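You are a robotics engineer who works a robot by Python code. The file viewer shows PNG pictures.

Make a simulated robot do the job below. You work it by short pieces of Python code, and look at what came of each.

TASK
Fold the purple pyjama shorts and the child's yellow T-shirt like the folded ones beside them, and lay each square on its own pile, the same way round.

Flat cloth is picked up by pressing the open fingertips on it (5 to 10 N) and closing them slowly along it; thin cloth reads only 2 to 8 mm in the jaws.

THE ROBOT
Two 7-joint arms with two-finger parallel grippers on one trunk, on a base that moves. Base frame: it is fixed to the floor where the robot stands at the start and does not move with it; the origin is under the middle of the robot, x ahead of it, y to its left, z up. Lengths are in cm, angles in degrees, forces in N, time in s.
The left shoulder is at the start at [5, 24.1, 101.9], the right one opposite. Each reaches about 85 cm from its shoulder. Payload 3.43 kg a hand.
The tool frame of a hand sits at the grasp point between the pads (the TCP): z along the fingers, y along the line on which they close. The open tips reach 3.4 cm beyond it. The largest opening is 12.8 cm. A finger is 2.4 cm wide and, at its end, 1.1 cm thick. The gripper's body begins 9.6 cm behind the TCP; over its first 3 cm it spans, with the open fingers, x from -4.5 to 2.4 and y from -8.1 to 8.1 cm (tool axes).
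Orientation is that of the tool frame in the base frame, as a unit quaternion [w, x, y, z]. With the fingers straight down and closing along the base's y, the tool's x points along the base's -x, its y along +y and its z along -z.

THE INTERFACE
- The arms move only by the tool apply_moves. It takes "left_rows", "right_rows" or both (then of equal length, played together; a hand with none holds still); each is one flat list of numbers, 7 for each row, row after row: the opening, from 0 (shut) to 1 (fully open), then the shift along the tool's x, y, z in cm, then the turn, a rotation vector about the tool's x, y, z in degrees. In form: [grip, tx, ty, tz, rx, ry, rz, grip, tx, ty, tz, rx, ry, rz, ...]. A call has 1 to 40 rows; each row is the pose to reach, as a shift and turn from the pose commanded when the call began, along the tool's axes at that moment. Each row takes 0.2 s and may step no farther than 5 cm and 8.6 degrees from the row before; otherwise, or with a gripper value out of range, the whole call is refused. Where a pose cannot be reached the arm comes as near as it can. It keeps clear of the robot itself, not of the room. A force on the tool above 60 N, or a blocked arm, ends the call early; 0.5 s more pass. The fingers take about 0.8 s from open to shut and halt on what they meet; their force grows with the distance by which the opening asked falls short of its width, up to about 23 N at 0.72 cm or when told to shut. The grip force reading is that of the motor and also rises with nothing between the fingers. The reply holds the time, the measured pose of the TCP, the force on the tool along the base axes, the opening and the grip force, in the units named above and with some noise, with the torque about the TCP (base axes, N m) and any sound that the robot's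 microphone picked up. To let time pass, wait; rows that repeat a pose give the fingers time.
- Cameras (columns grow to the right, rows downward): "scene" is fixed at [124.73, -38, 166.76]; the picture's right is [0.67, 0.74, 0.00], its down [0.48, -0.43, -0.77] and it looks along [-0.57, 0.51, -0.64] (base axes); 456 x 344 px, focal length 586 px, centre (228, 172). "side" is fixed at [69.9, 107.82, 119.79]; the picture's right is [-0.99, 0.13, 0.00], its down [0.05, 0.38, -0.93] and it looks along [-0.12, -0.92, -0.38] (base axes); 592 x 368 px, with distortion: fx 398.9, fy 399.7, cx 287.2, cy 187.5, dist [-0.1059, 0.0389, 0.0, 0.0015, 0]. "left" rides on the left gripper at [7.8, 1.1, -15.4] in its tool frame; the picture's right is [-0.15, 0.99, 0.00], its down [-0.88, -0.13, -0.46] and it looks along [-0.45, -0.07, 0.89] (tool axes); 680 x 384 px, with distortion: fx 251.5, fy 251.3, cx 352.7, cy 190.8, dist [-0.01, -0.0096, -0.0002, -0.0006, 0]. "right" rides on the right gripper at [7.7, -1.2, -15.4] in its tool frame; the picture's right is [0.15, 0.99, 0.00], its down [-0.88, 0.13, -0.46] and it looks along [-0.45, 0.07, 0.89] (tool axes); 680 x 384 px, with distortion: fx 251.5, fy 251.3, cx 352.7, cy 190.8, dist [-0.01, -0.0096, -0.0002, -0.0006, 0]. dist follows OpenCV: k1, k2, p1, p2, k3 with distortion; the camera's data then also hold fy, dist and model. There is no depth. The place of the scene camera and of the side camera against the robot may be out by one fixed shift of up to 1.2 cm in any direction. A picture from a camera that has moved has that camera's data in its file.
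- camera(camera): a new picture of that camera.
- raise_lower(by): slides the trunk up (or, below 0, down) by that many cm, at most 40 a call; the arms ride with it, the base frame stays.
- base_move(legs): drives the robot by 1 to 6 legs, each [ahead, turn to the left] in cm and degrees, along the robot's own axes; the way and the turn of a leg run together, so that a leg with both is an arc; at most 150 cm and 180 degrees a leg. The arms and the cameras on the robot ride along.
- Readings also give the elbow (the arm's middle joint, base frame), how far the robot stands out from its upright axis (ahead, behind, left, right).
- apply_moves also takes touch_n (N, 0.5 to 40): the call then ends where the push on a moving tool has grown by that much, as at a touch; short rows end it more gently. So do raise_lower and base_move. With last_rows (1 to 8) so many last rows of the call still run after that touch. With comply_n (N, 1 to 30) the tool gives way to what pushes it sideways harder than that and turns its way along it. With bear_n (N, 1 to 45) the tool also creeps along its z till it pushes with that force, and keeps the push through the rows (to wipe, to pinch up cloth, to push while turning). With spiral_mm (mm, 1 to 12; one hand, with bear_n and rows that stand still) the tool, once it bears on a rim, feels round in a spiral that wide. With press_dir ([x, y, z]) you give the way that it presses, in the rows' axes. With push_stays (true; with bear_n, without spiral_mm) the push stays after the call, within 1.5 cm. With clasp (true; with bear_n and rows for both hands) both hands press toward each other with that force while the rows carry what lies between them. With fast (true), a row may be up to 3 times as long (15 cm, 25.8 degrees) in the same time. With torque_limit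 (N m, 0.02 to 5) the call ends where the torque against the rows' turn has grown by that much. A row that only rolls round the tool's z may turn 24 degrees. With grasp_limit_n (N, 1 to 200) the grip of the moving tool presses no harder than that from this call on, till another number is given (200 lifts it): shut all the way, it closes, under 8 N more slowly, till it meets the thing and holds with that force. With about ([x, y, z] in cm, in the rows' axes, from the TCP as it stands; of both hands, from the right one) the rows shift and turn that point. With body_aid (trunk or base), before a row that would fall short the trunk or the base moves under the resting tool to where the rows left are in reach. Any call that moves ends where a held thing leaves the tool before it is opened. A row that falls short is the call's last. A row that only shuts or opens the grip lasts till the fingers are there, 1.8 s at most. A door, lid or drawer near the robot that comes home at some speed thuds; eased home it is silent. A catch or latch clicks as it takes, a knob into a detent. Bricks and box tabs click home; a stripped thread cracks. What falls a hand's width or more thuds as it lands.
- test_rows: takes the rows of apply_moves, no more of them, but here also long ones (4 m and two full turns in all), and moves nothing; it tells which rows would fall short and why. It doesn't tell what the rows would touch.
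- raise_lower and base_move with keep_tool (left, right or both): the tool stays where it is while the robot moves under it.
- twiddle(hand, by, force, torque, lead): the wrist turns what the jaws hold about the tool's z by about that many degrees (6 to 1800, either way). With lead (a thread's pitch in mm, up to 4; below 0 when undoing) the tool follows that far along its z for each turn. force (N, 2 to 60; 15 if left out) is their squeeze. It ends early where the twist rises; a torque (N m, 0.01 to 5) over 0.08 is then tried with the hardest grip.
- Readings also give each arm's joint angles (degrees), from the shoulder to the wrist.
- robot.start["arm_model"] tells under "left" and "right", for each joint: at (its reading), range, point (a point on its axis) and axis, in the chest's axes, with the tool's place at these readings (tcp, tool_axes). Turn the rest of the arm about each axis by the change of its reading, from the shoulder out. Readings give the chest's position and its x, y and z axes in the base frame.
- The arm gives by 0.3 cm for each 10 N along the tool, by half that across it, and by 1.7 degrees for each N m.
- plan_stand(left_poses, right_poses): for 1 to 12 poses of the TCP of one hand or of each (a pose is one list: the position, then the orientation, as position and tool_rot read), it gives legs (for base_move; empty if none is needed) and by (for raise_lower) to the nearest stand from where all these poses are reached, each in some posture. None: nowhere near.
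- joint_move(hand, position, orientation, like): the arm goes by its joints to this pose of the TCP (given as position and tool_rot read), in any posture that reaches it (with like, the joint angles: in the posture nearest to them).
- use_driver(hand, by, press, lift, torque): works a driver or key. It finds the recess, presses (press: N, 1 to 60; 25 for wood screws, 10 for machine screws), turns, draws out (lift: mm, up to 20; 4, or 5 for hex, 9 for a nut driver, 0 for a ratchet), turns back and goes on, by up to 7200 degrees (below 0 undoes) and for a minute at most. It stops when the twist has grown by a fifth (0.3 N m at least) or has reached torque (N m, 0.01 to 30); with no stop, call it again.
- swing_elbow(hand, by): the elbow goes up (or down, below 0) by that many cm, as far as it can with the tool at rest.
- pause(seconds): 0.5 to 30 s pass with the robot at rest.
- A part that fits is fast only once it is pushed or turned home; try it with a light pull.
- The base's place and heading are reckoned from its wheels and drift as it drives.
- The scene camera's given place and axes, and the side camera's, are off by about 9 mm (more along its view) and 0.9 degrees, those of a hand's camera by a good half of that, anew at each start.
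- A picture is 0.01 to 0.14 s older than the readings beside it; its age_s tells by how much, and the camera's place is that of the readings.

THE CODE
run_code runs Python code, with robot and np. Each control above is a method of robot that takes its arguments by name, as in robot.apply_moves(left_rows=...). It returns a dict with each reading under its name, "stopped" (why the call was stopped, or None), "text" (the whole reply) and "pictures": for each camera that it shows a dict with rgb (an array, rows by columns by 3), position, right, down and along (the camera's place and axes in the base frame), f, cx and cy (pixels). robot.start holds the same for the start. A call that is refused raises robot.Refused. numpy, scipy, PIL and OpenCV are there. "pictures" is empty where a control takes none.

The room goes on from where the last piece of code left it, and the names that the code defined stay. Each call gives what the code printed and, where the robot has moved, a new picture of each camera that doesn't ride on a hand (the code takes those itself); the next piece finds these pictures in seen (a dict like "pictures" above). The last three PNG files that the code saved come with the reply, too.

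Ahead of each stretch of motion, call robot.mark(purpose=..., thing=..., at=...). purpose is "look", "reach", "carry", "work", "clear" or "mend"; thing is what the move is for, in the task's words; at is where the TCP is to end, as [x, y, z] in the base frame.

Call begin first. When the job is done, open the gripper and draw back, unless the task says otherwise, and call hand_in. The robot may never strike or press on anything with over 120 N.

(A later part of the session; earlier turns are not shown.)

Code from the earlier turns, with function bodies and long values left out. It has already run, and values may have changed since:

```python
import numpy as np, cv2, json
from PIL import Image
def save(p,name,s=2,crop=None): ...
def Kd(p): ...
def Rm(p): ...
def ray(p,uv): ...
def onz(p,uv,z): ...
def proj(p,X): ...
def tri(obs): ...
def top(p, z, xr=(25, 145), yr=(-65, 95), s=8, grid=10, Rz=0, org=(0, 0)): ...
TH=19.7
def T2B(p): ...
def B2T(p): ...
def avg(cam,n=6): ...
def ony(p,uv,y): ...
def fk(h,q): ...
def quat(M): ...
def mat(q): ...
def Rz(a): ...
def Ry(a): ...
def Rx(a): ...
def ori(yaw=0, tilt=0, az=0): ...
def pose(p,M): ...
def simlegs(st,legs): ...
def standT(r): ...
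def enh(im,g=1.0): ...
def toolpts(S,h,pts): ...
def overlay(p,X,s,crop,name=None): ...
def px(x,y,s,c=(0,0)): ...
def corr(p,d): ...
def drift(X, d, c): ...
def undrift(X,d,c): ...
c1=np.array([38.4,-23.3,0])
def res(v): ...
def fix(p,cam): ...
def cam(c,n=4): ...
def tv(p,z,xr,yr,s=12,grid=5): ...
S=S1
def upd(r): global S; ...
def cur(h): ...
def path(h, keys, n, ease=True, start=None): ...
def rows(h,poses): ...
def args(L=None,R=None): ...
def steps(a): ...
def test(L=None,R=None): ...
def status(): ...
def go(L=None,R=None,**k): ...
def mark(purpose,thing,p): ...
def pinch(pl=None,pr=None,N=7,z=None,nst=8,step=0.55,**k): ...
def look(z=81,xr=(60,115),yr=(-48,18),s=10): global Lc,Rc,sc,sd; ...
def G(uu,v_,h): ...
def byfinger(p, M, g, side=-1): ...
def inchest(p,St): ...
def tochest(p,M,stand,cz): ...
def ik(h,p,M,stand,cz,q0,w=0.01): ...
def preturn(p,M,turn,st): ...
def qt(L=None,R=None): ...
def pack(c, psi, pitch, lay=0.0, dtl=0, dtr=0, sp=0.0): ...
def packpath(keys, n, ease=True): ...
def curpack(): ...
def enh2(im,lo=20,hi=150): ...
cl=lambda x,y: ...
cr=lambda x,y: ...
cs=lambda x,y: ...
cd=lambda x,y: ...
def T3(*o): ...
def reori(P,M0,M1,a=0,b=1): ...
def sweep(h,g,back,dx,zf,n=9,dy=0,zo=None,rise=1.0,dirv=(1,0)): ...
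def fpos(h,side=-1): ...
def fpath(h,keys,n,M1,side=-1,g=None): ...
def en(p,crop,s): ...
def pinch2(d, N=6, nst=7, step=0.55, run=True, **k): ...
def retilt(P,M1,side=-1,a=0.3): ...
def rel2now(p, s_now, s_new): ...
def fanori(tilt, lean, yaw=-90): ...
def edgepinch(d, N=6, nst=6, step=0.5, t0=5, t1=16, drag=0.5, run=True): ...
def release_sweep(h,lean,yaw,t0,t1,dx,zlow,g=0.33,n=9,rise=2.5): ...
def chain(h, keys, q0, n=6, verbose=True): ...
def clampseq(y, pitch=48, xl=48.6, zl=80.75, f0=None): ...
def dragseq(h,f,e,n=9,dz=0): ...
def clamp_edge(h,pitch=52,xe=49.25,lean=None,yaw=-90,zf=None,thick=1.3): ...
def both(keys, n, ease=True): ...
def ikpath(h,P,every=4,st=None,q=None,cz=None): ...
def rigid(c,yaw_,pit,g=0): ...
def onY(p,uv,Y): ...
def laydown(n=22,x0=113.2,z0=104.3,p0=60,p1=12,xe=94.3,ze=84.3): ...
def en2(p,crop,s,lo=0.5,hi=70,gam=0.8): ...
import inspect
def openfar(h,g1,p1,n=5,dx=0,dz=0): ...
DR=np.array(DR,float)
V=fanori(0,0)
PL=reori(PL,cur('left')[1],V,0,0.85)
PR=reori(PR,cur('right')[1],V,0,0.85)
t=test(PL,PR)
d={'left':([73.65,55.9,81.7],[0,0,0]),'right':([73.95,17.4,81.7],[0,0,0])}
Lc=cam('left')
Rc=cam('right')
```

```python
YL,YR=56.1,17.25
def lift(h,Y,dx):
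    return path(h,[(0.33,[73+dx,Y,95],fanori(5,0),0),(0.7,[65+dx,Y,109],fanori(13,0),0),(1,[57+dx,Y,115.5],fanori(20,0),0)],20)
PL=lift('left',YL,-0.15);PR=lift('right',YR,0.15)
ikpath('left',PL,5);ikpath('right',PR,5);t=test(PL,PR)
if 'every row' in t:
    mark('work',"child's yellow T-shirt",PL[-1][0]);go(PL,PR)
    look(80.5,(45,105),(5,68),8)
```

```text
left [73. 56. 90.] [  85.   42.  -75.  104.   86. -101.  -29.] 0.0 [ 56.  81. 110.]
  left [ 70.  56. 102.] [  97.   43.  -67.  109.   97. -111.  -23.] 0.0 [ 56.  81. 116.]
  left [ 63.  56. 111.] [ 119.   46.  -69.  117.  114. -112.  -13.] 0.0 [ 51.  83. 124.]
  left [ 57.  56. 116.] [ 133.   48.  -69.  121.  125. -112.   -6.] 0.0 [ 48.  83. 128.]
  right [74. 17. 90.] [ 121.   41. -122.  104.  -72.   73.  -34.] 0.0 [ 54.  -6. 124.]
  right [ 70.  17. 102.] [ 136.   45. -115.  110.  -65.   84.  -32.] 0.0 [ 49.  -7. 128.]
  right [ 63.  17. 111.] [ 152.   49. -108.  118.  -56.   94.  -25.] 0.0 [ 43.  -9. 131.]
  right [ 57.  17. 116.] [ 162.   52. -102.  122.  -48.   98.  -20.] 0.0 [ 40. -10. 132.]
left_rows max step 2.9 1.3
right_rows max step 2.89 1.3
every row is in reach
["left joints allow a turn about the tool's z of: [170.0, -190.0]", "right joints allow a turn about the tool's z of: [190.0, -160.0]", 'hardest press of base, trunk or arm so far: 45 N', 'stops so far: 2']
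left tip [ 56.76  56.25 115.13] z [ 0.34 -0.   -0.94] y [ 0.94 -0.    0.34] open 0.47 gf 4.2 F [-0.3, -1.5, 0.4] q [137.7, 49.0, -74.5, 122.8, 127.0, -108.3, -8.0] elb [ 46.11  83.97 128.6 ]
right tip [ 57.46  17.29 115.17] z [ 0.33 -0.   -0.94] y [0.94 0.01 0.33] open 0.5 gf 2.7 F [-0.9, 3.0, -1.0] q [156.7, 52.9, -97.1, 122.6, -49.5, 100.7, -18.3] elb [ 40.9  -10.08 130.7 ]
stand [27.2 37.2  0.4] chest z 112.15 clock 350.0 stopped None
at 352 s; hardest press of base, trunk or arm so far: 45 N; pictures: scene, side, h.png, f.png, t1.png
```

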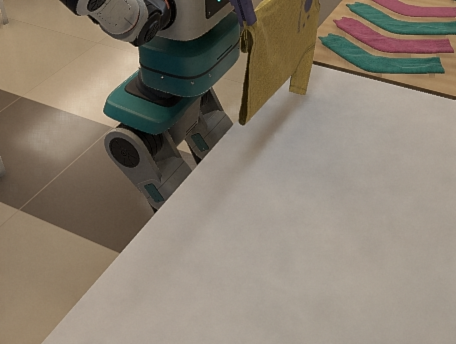

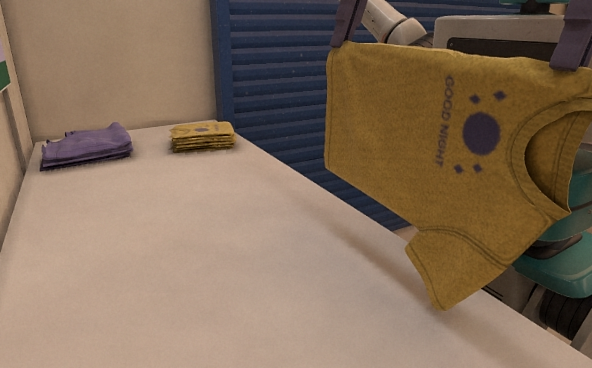

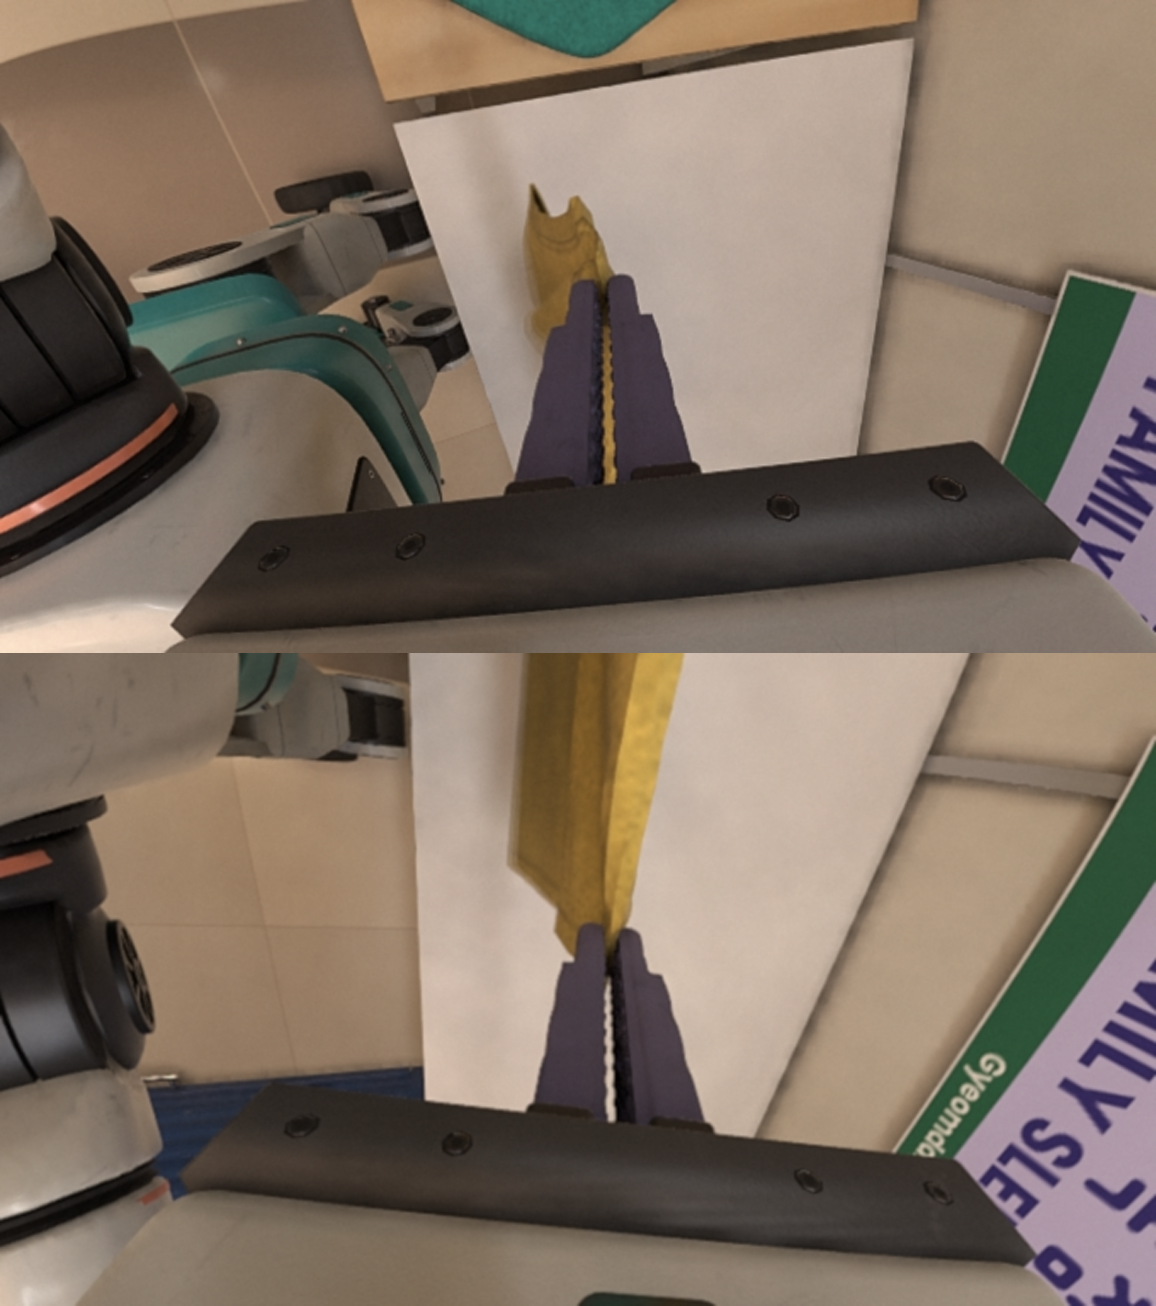

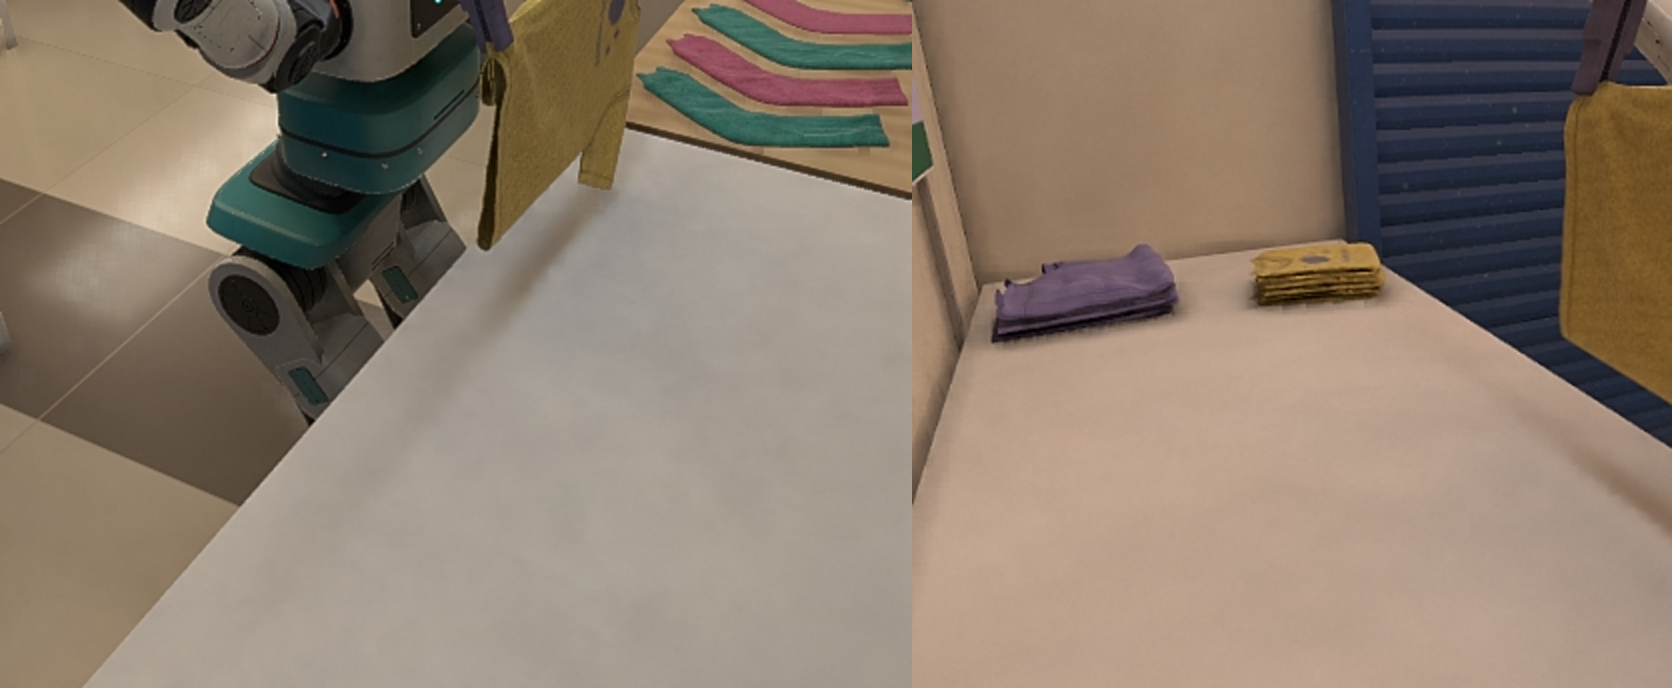

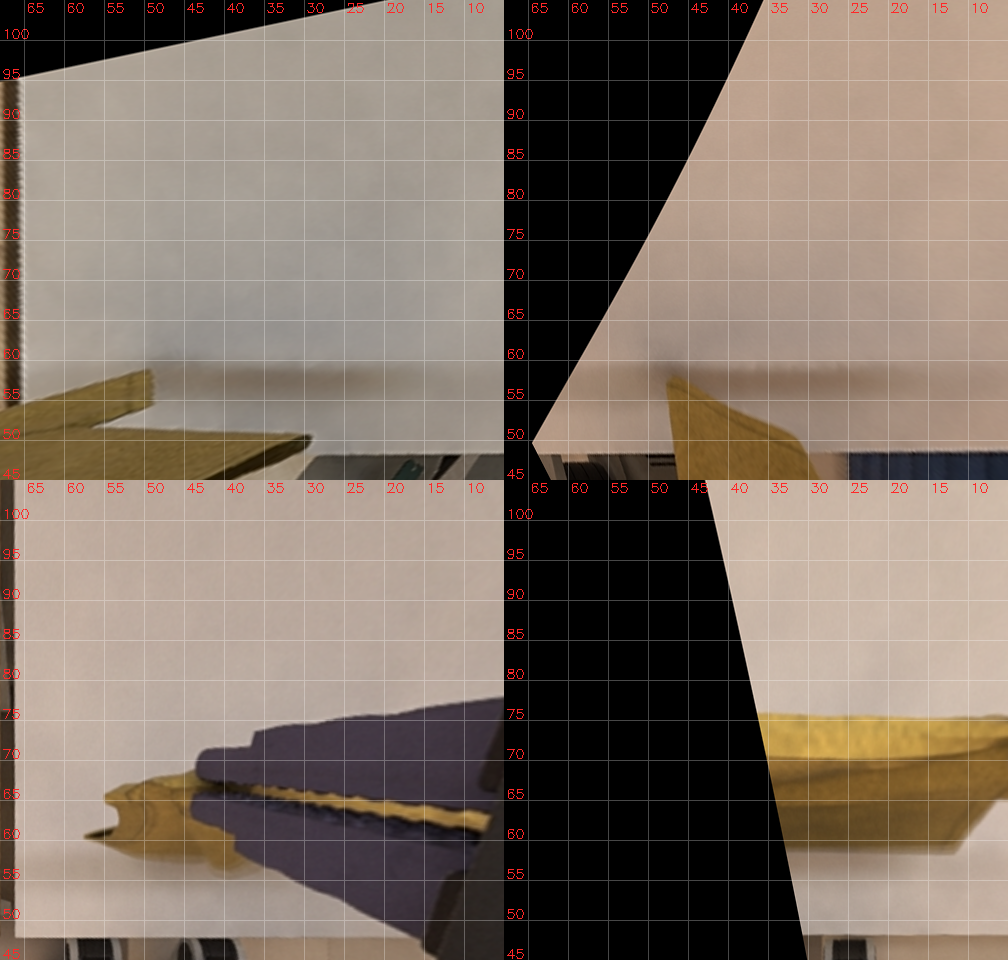

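```python
def lay(h,Y,dx):
    return path(h,[(0.08,[54.8+dx,Y,115.1],fanori(17,0),0),(0.2,[57.8+dx,Y,113.4],fanori(14,0),0),(0.32,[62.5+dx,Y,109.4],fanori(11,0),0),(0.6,[75.5+dx,Y,96.7],fanori(6,0),0),(0.88,[88+dx,Y,84.3],fanori(6,0),0),(1,[92+dx,Y,81.3],fanori(9,0),0)],32)
PL=lay('left',YL,-0.1);PR=lay('right',YR,0.1)
ikpath('left',PL,4);ikpath('right',PR,4);t=test(PL,PR)
if 'every row' in t:
    mark('work',"child's yellow T-shirt",PL[-1][0]);go(PL,PR)
    look(80.7,(48,105),(5,68),9)
```

```text
left [ 55.  56. 115.] [ 138.   49.  -74.  122.  131. -109.   -7.] 0.0 [ 46.  84. 129.]
  left [ 58.  56. 113.] [ 133.   48.  -77.  120.  126. -108.  -11.] 0.0 [ 48.  83. 127.]
  left [ 64.  56. 108.] [ 124.   48.  -83.  116.  115. -104.  -18.] 0.0 [ 50.  83. 125.]
  left [ 71.  56. 101.] [114.  45. -90. 108. 105. -97. -26.] 0.0 [ 53.  82. 122.]
  left [78. 56. 94.] [105.  39. -95.  94.  97. -90. -35.] 0.0 [ 56.  79. 119.]
  left [84. 56. 88.] [ 98.  31. -98.  77.  93. -83. -45.] 0.0 [ 59.  76. 116.]
  left [89. 56. 83.] [ 92.  24. -99.  61.  92. -78. -53.] 0.0 [ 61.  72. 113.]
  left [92. 56. 81.] [ 90.  20. -99.  53.  91. -75. -57.] 0.0 [ 62.  70. 112.]
  right [ 55.  17. 115.] [158.  53. -97. 123. -45. 101. -17.] 0.0 [ 40. -10. 131.]
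  right [ 58.  17. 113.] [ 153.   51. -101.  120.  -49.   99.  -20.] 0.0 [ 42. -10. 131.]
  right [ 64.  17. 108.] [ 144.   49. -106.  117.  -58.   94.  -25.] 0.0 [ 46.  -9. 129.]
  right [ 71.  17. 101.] [ 132.   45. -112.  109.  -67.   86.  -32.] 0.0 [ 50.  -7. 127.]
  right [78. 17. 94.] [ 120.   38. -116.   95.  -72.   79.  -39.] 0.0 [ 55.  -4. 124.]
  right [84. 17. 88.] [ 109.   31. -117.   78.  -74.   73.  -47.] 0.0 [ 59.  -1. 120.]
  right [89. 17. 83.] [ 101.   24. -117.   62.  -74.   70.  -55.] 0.0 [ 61.   2. 117.]
  right [92. 17. 81.] [  97.   20. -117.   54.  -74.   67.  -59.] 0.0 [ 62.   4. 115.]
left_rows max step 2.61 0.9
right_rows max step 2.61 0.9
every row is in reach
["left joints allow a turn about the tool's z of: [110.0, -220.0]", "right joints allow a turn about the tool's z of: [230.0, -110.0]", 'hardest press of base, trunk or arm so far: 45 N', 'stops so far: 2']
left tip [91.95 56.03 81.32] z [ 0.16 -0.   -0.99] y [ 0.99 -0.    0.16] open 0.47 gf 5.0 F [0.8, -1.0, 0.1] q [89.3, 20.2, -97.9, 54.2, 89.3, -75.4, -56.1] elb [ 61.79  70.82 111.4 ]
right tip [92.07 17.16 81.38] z [ 0.16  0.   -0.99] y [ 0.99 -0.    0.16] open 0.5 gf 2.3 F [-1.4, 1.3, -1.1] q [95.8, 22.7, -112.0, 56.5, -79.2, 69.0, -57.0] elb [ 61.79   3.48 114.3 ]
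stand [27.2 37.2  0.4] chest z 112.05 clock 358.5 stopped None
at 359 s; hardest press of base, trunk or arm so far: 45 N; pictures: scene, side, h.png, f.png, t1.png
```

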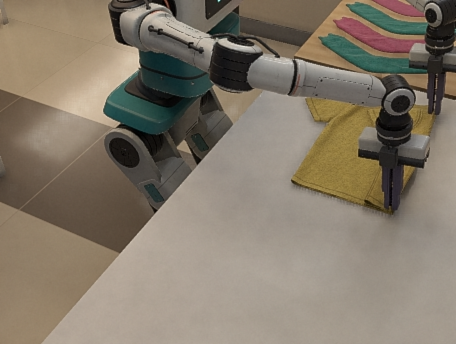

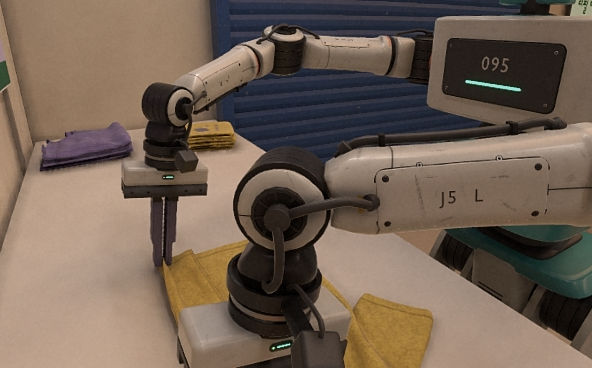

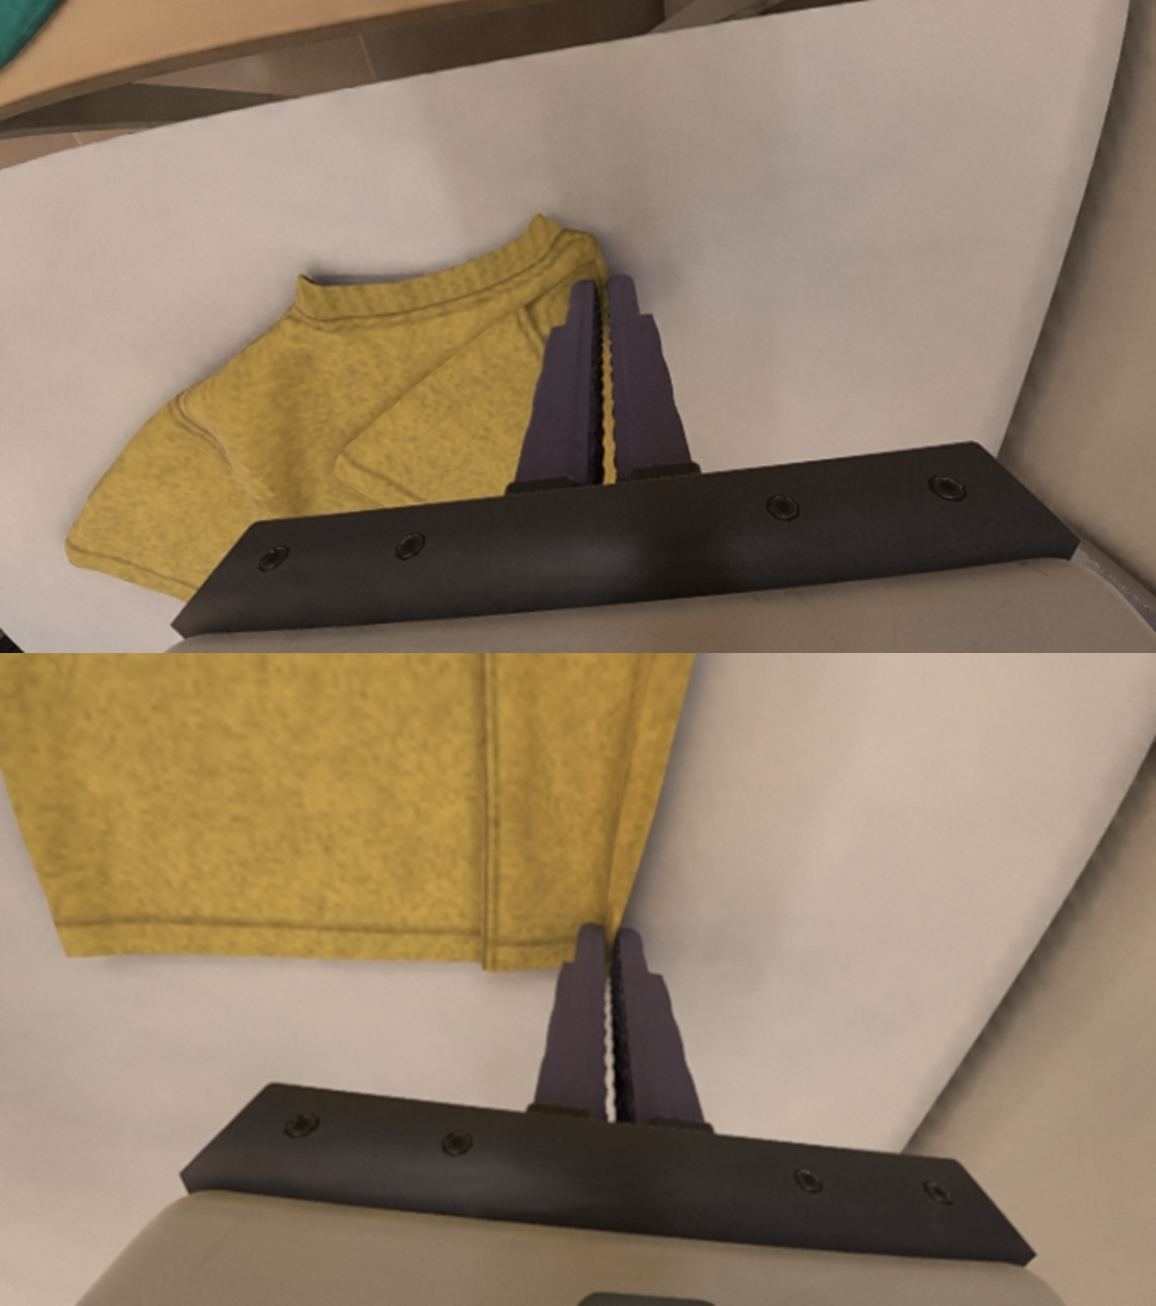

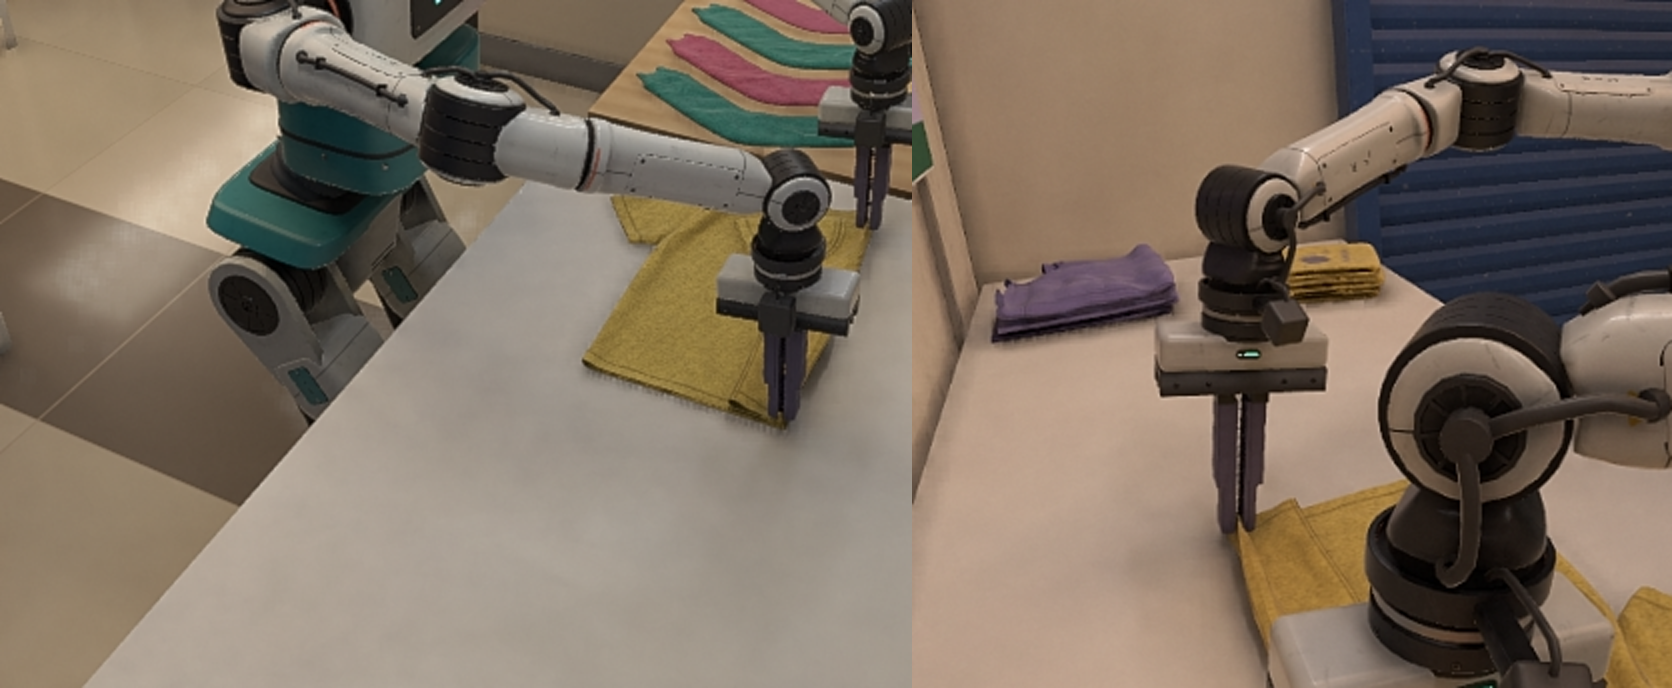

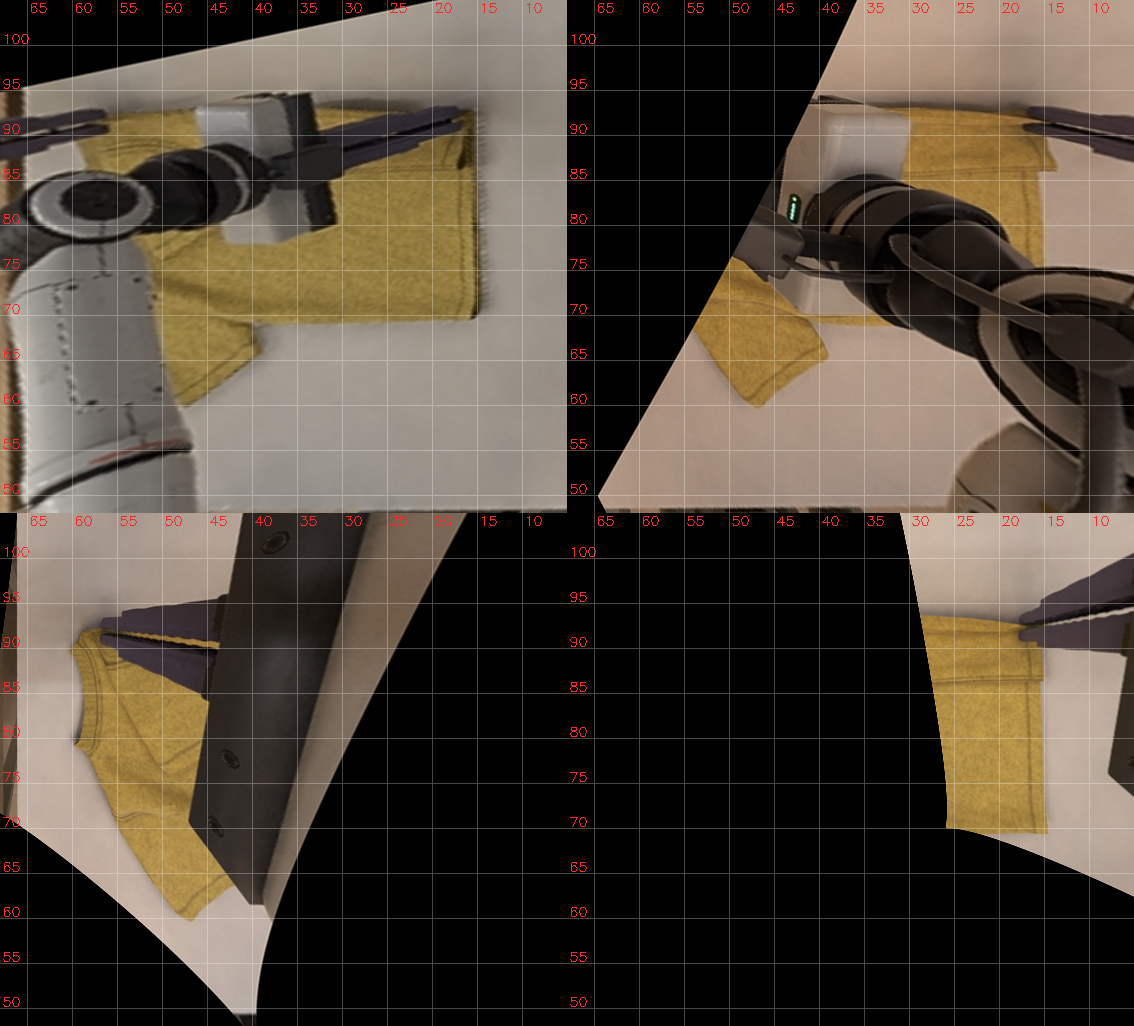

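```python
def opennear(h,g1,n=4,dx=0.6,dz=0.0):
    p,M=cur(h);g0=S[h+'_opening']/12.8;f0=p-g0*6.4*M[:,1];out=[]
    for i in range(n):
        u_=(i+1)/n;gi=g0+(g1-g0)*u_;out.append((byfinger(f0+np.array([dx,0,dz])*u_,M,gi,-1),M,gi))
    return out
PL=opennear('left',0.36);PR=opennear('right',0.36)
PL+=path('left',[(0.3,PL[-1][0]+[0,0,5.5],None,None),(1,[76,51,94],fanori(5,0),0.4)],11,start=PL[-1])
PR+=path('right',[(0.3,PR[-1][0]+[0,0,5.5],None,None),(1,[78,18,92],fanori(5,0),0.4)],11,start=PR[-1])
t=test(PL,PR)
if 'every row' in t:
    mark('clear',"child's yellow T-shirt",PL[-1][0]);go(PL,PR)
    look(80.7,(52,100),(8,66),11)
```

```text
left_rows max step 3.68 0.6
right_rows max step 3.16 0.7
every row is in reach
["left joints allow a turn about the tool's z of: [140.0, -200.0]", "right joints allow a turn about the tool's z of: [220.0, -130.0]", 'hardest press of base, trunk or arm so far: 45 N', 'stops so far: 2']
left tip [75.96 50.94 94.01] z [ 0.1  0.  -1. ] y [1.  0.  0.1] open 4.99 gf 0.0 F [0.0, 0.2, 0.9] q [105.0, 32.3, -94.2, 96.6, 98.0, -90.2, -26.3] elb [ 58.32  76.84 119.1 ]
right tip [78.   18.05 91.98] z [ 0.09 -0.   -1.  ] y [ 1.   -0.    0.09] open 5.18 gf 0.1 F [-0.6, 1.5, -1.0] q [115.2, 38.8, -112.6, 96.0, -75.6, 79.2, -36.7] elb [ 55.79  -4.36 122.2 ]
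stand [27.2 37.2  0.4] chest z 112.15 clock 362.0 stopped None
at 362 s; hardest press of base, trunk or arm so far: 45 N; pictures: scene, side, h.png, f.png, t1.png
```

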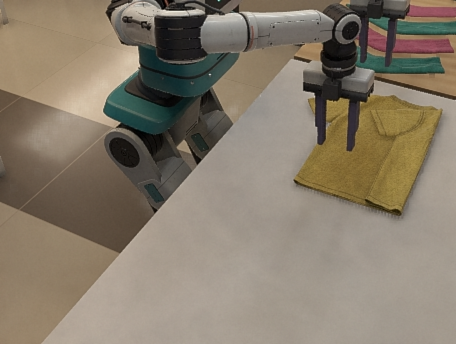

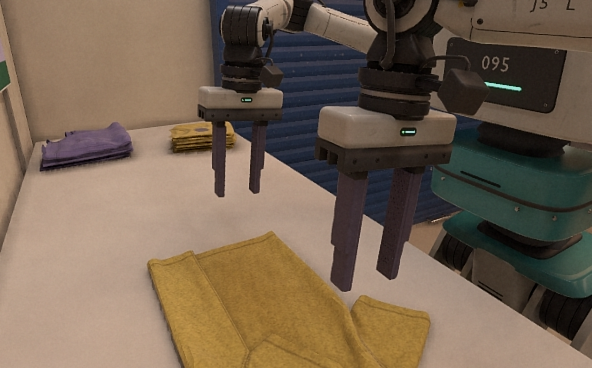

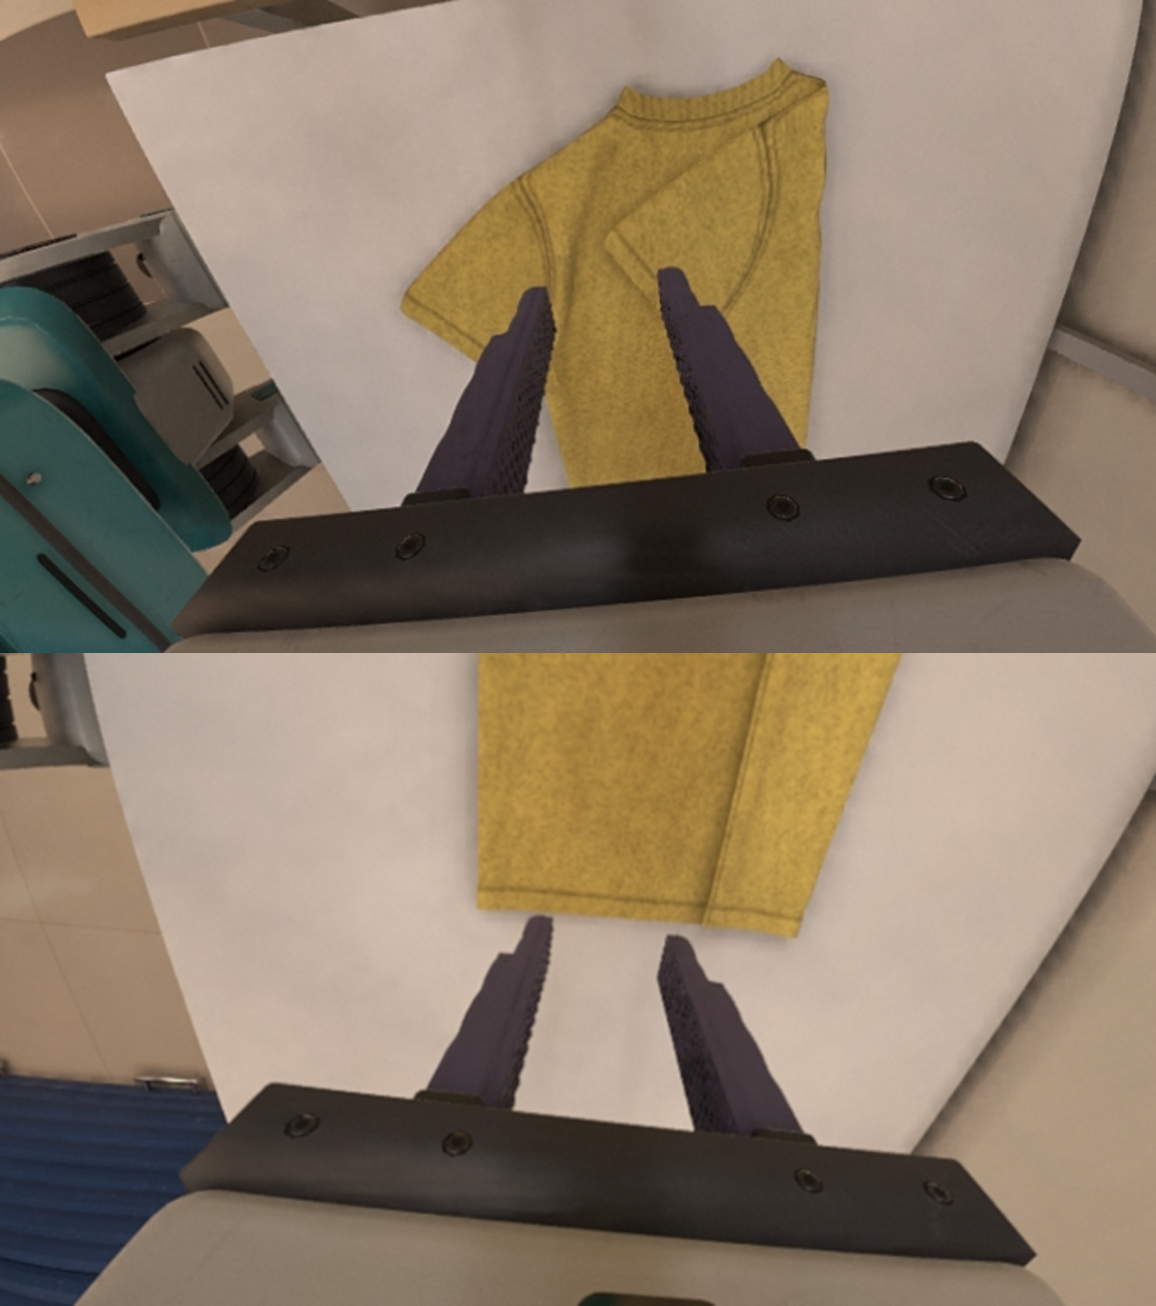

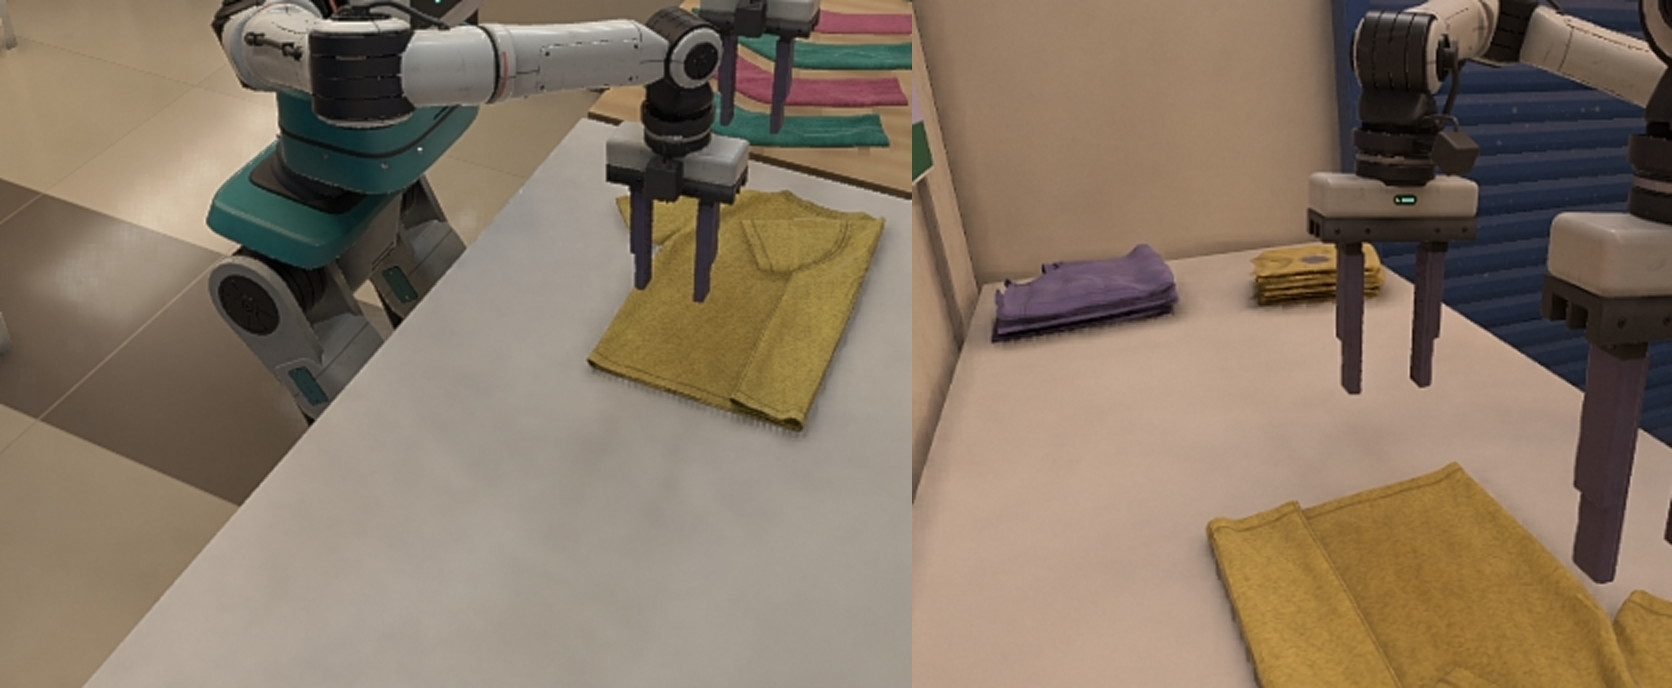

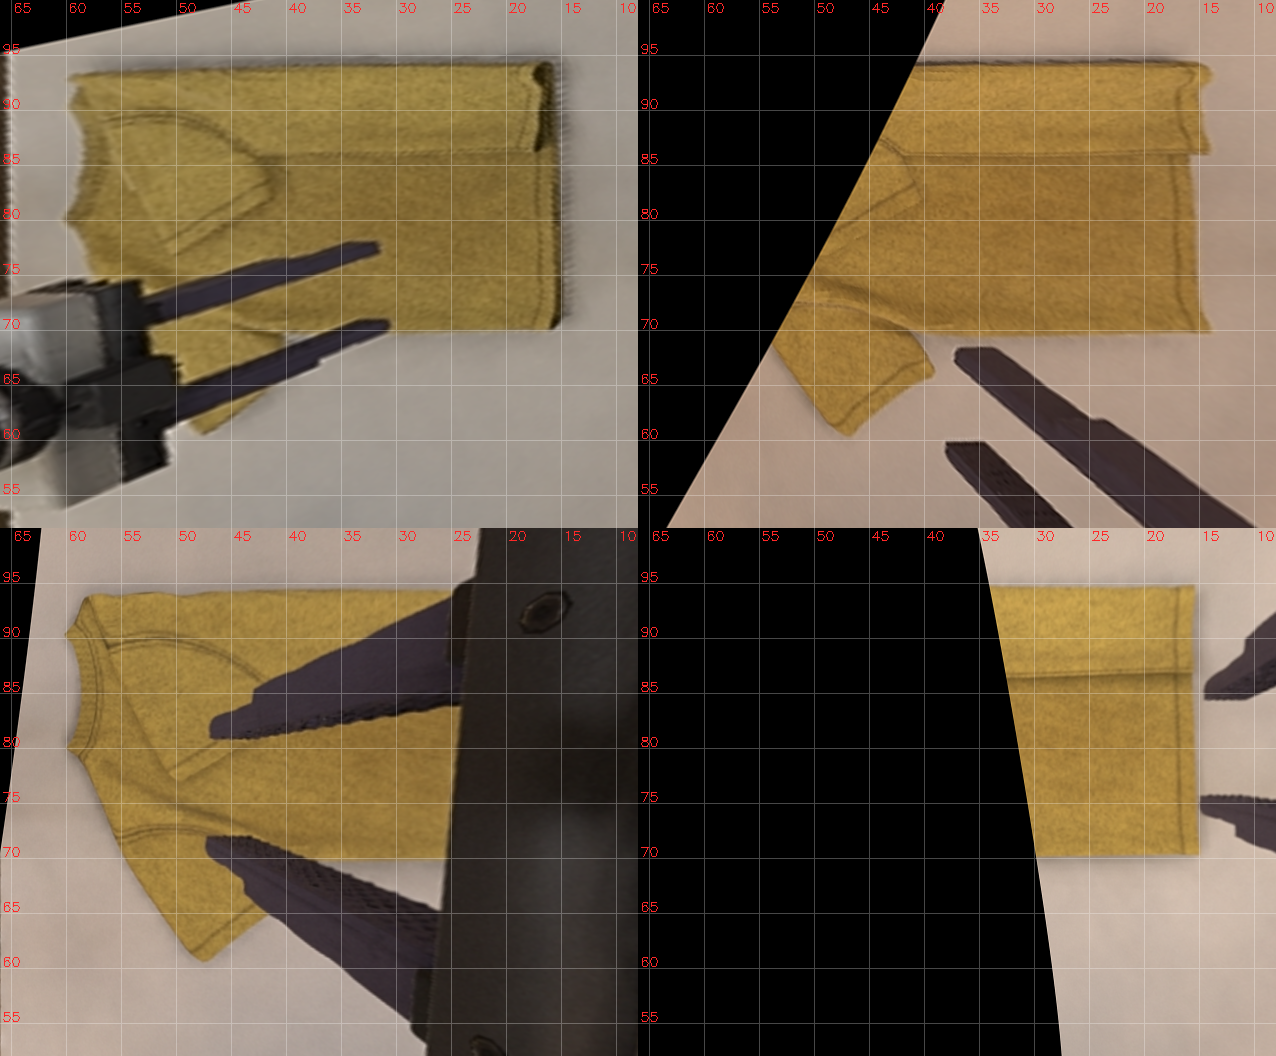

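```python
M4=fanori(4,0)
PL=path('left',[(0.6,[65,48,88.5],None,None),(1,[62,47.4,83.3],M4,0.32)],9)
PR=path('right',[(0.6,[72.5,17.4,87],None,None),(1,[71.1,17.3,83.3],M4,0.29)],9)
t=test(PL,PR)
if 'every row' in t:
    mark('reach',"child's yellow T-shirt",[62,47.4,80.3]);go(PL,PR)
    Lc=cam('left');Rc=cam('right')
    Image.fromarray(np.hstack([tv(Lc,80.5,(54,84),(38,62),26),tv(Rc,80.5,(60,90),(6,30),26)])).save('a.png')
```

```text
left_rows max step 2.73 0.5
right_rows max step 1.59 0.4
every row is in reach
["left joints allow a turn about the tool's z of: [170.0, -170.0]", "right joints allow a turn about the tool's z of: [200.0, -140.0]", 'hardest press of base, trunk or arm so far: 45 N', 'stops so far: 2']
left tip [61.97 47.37 83.36] z [ 0.06 -0.   -1.  ] y [ 1.   -0.    0.06] open 3.97 gf 0.0 F [-0.6, -1.2, 1.0] q [98.0, 32.8, -101.9, 125.1, 87.7, -79.8, 1.4] elb [ 58.83  77.08 115.4 ]
right tip [71.05 17.29 83.34] z [ 0.07 -0.   -1.  ] y [ 1.   -0.    0.07] open 3.69 gf 0.0 F [0.2, 0.3, -1.3] q [110.5, 45.5, -118.7, 112.9, -85.5, 70.5, -25.6] elb [ 54.56  -7.21 119.1 ]
stand [27.2 37.2  0.4] chest z 111.99 clock 364.4 stopped None
at 364 s; hardest press of base, trunk or arm so far: 45 N; pictures: scene, side, a.png
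```

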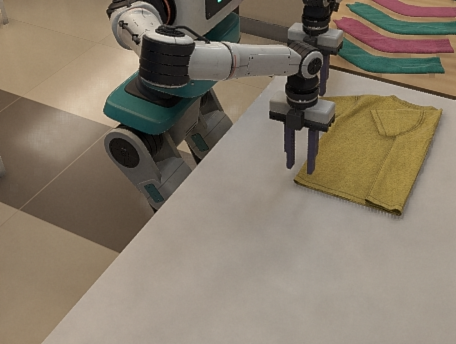

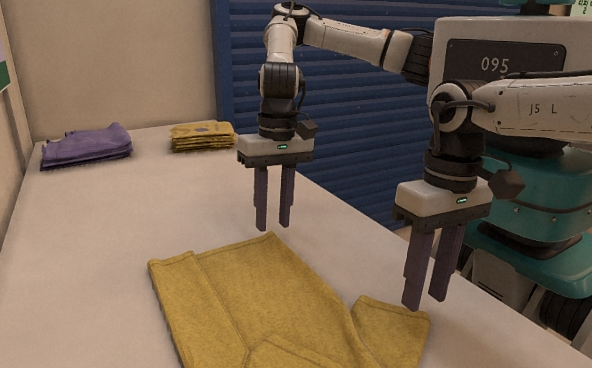

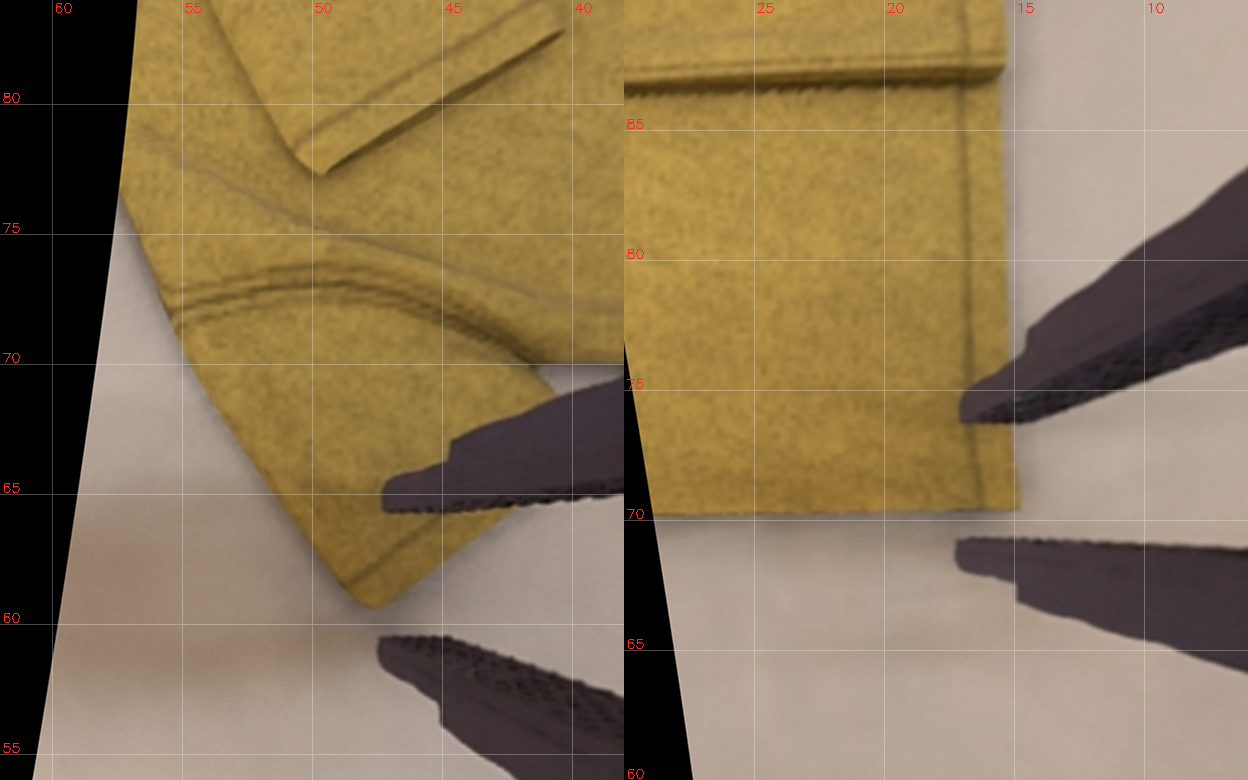

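```python
r=edgepinch({'left':([61.95,47.6,81.6],0,-90),'right':([71.35,17.0,81.6],0,-90)},N=6,nst=6,step=0.5,t0=4,t1=12,drag=0.4)
Lc=cam('left');Rc=cam('right');sd=cam('side');sc=cam('scene')
Image.fromarray(np.vstack([en(Lc,(230,90,480,260),4),en(Rc,(230,90,480,260),4)])).save('a.png')
Image.fromarray(np.hstack([en(sd,(230,200,450,368),4),en(sc,(270,80,400,214),5)[:672].tolist() and cv2.resize(en(sc,(270,80,400,214),5),(650,672))])).save('b.png')
```

```text
["left joints allow a turn about the tool's z of: [180.0, -180.0]", "right joints allow a turn about the tool's z of: [190.0, -150.0]", 'hardest press of base, trunk or arm so far: 45 N', 'stops so far: 2']
left tip [63.28 47.59 80.94] z [ 0.21  0.   -0.98] y [0.98 0.01 0.21] open 0.0 gf 16.4 F [-0.6, -0.3, 0.4] q [95.7, 32.2, -106.0, 129.5, 73.2, -78.7, 9.5] elb [ 59.14  76.76 114.2 ]
right tip [72.56 17.03 80.36] z [ 0.2   0.   -0.98] y [0.98 0.01 0.2 ] open 0.28 gf 10.4 F [-2.6, -0.4, 6.4] q [107.0, 47.2, -121.0, 117.1, -99.6, 64.2, -18.8] elb [ 54.29  -7.97 117.5 ]
stand [27.2 37.2  0.4] chest z 111.99 clock 368.9 stopped None
at 369 s; hardest press of base, trunk or arm so far: 45 N; pictures: scene, side, a.png, b.png
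```

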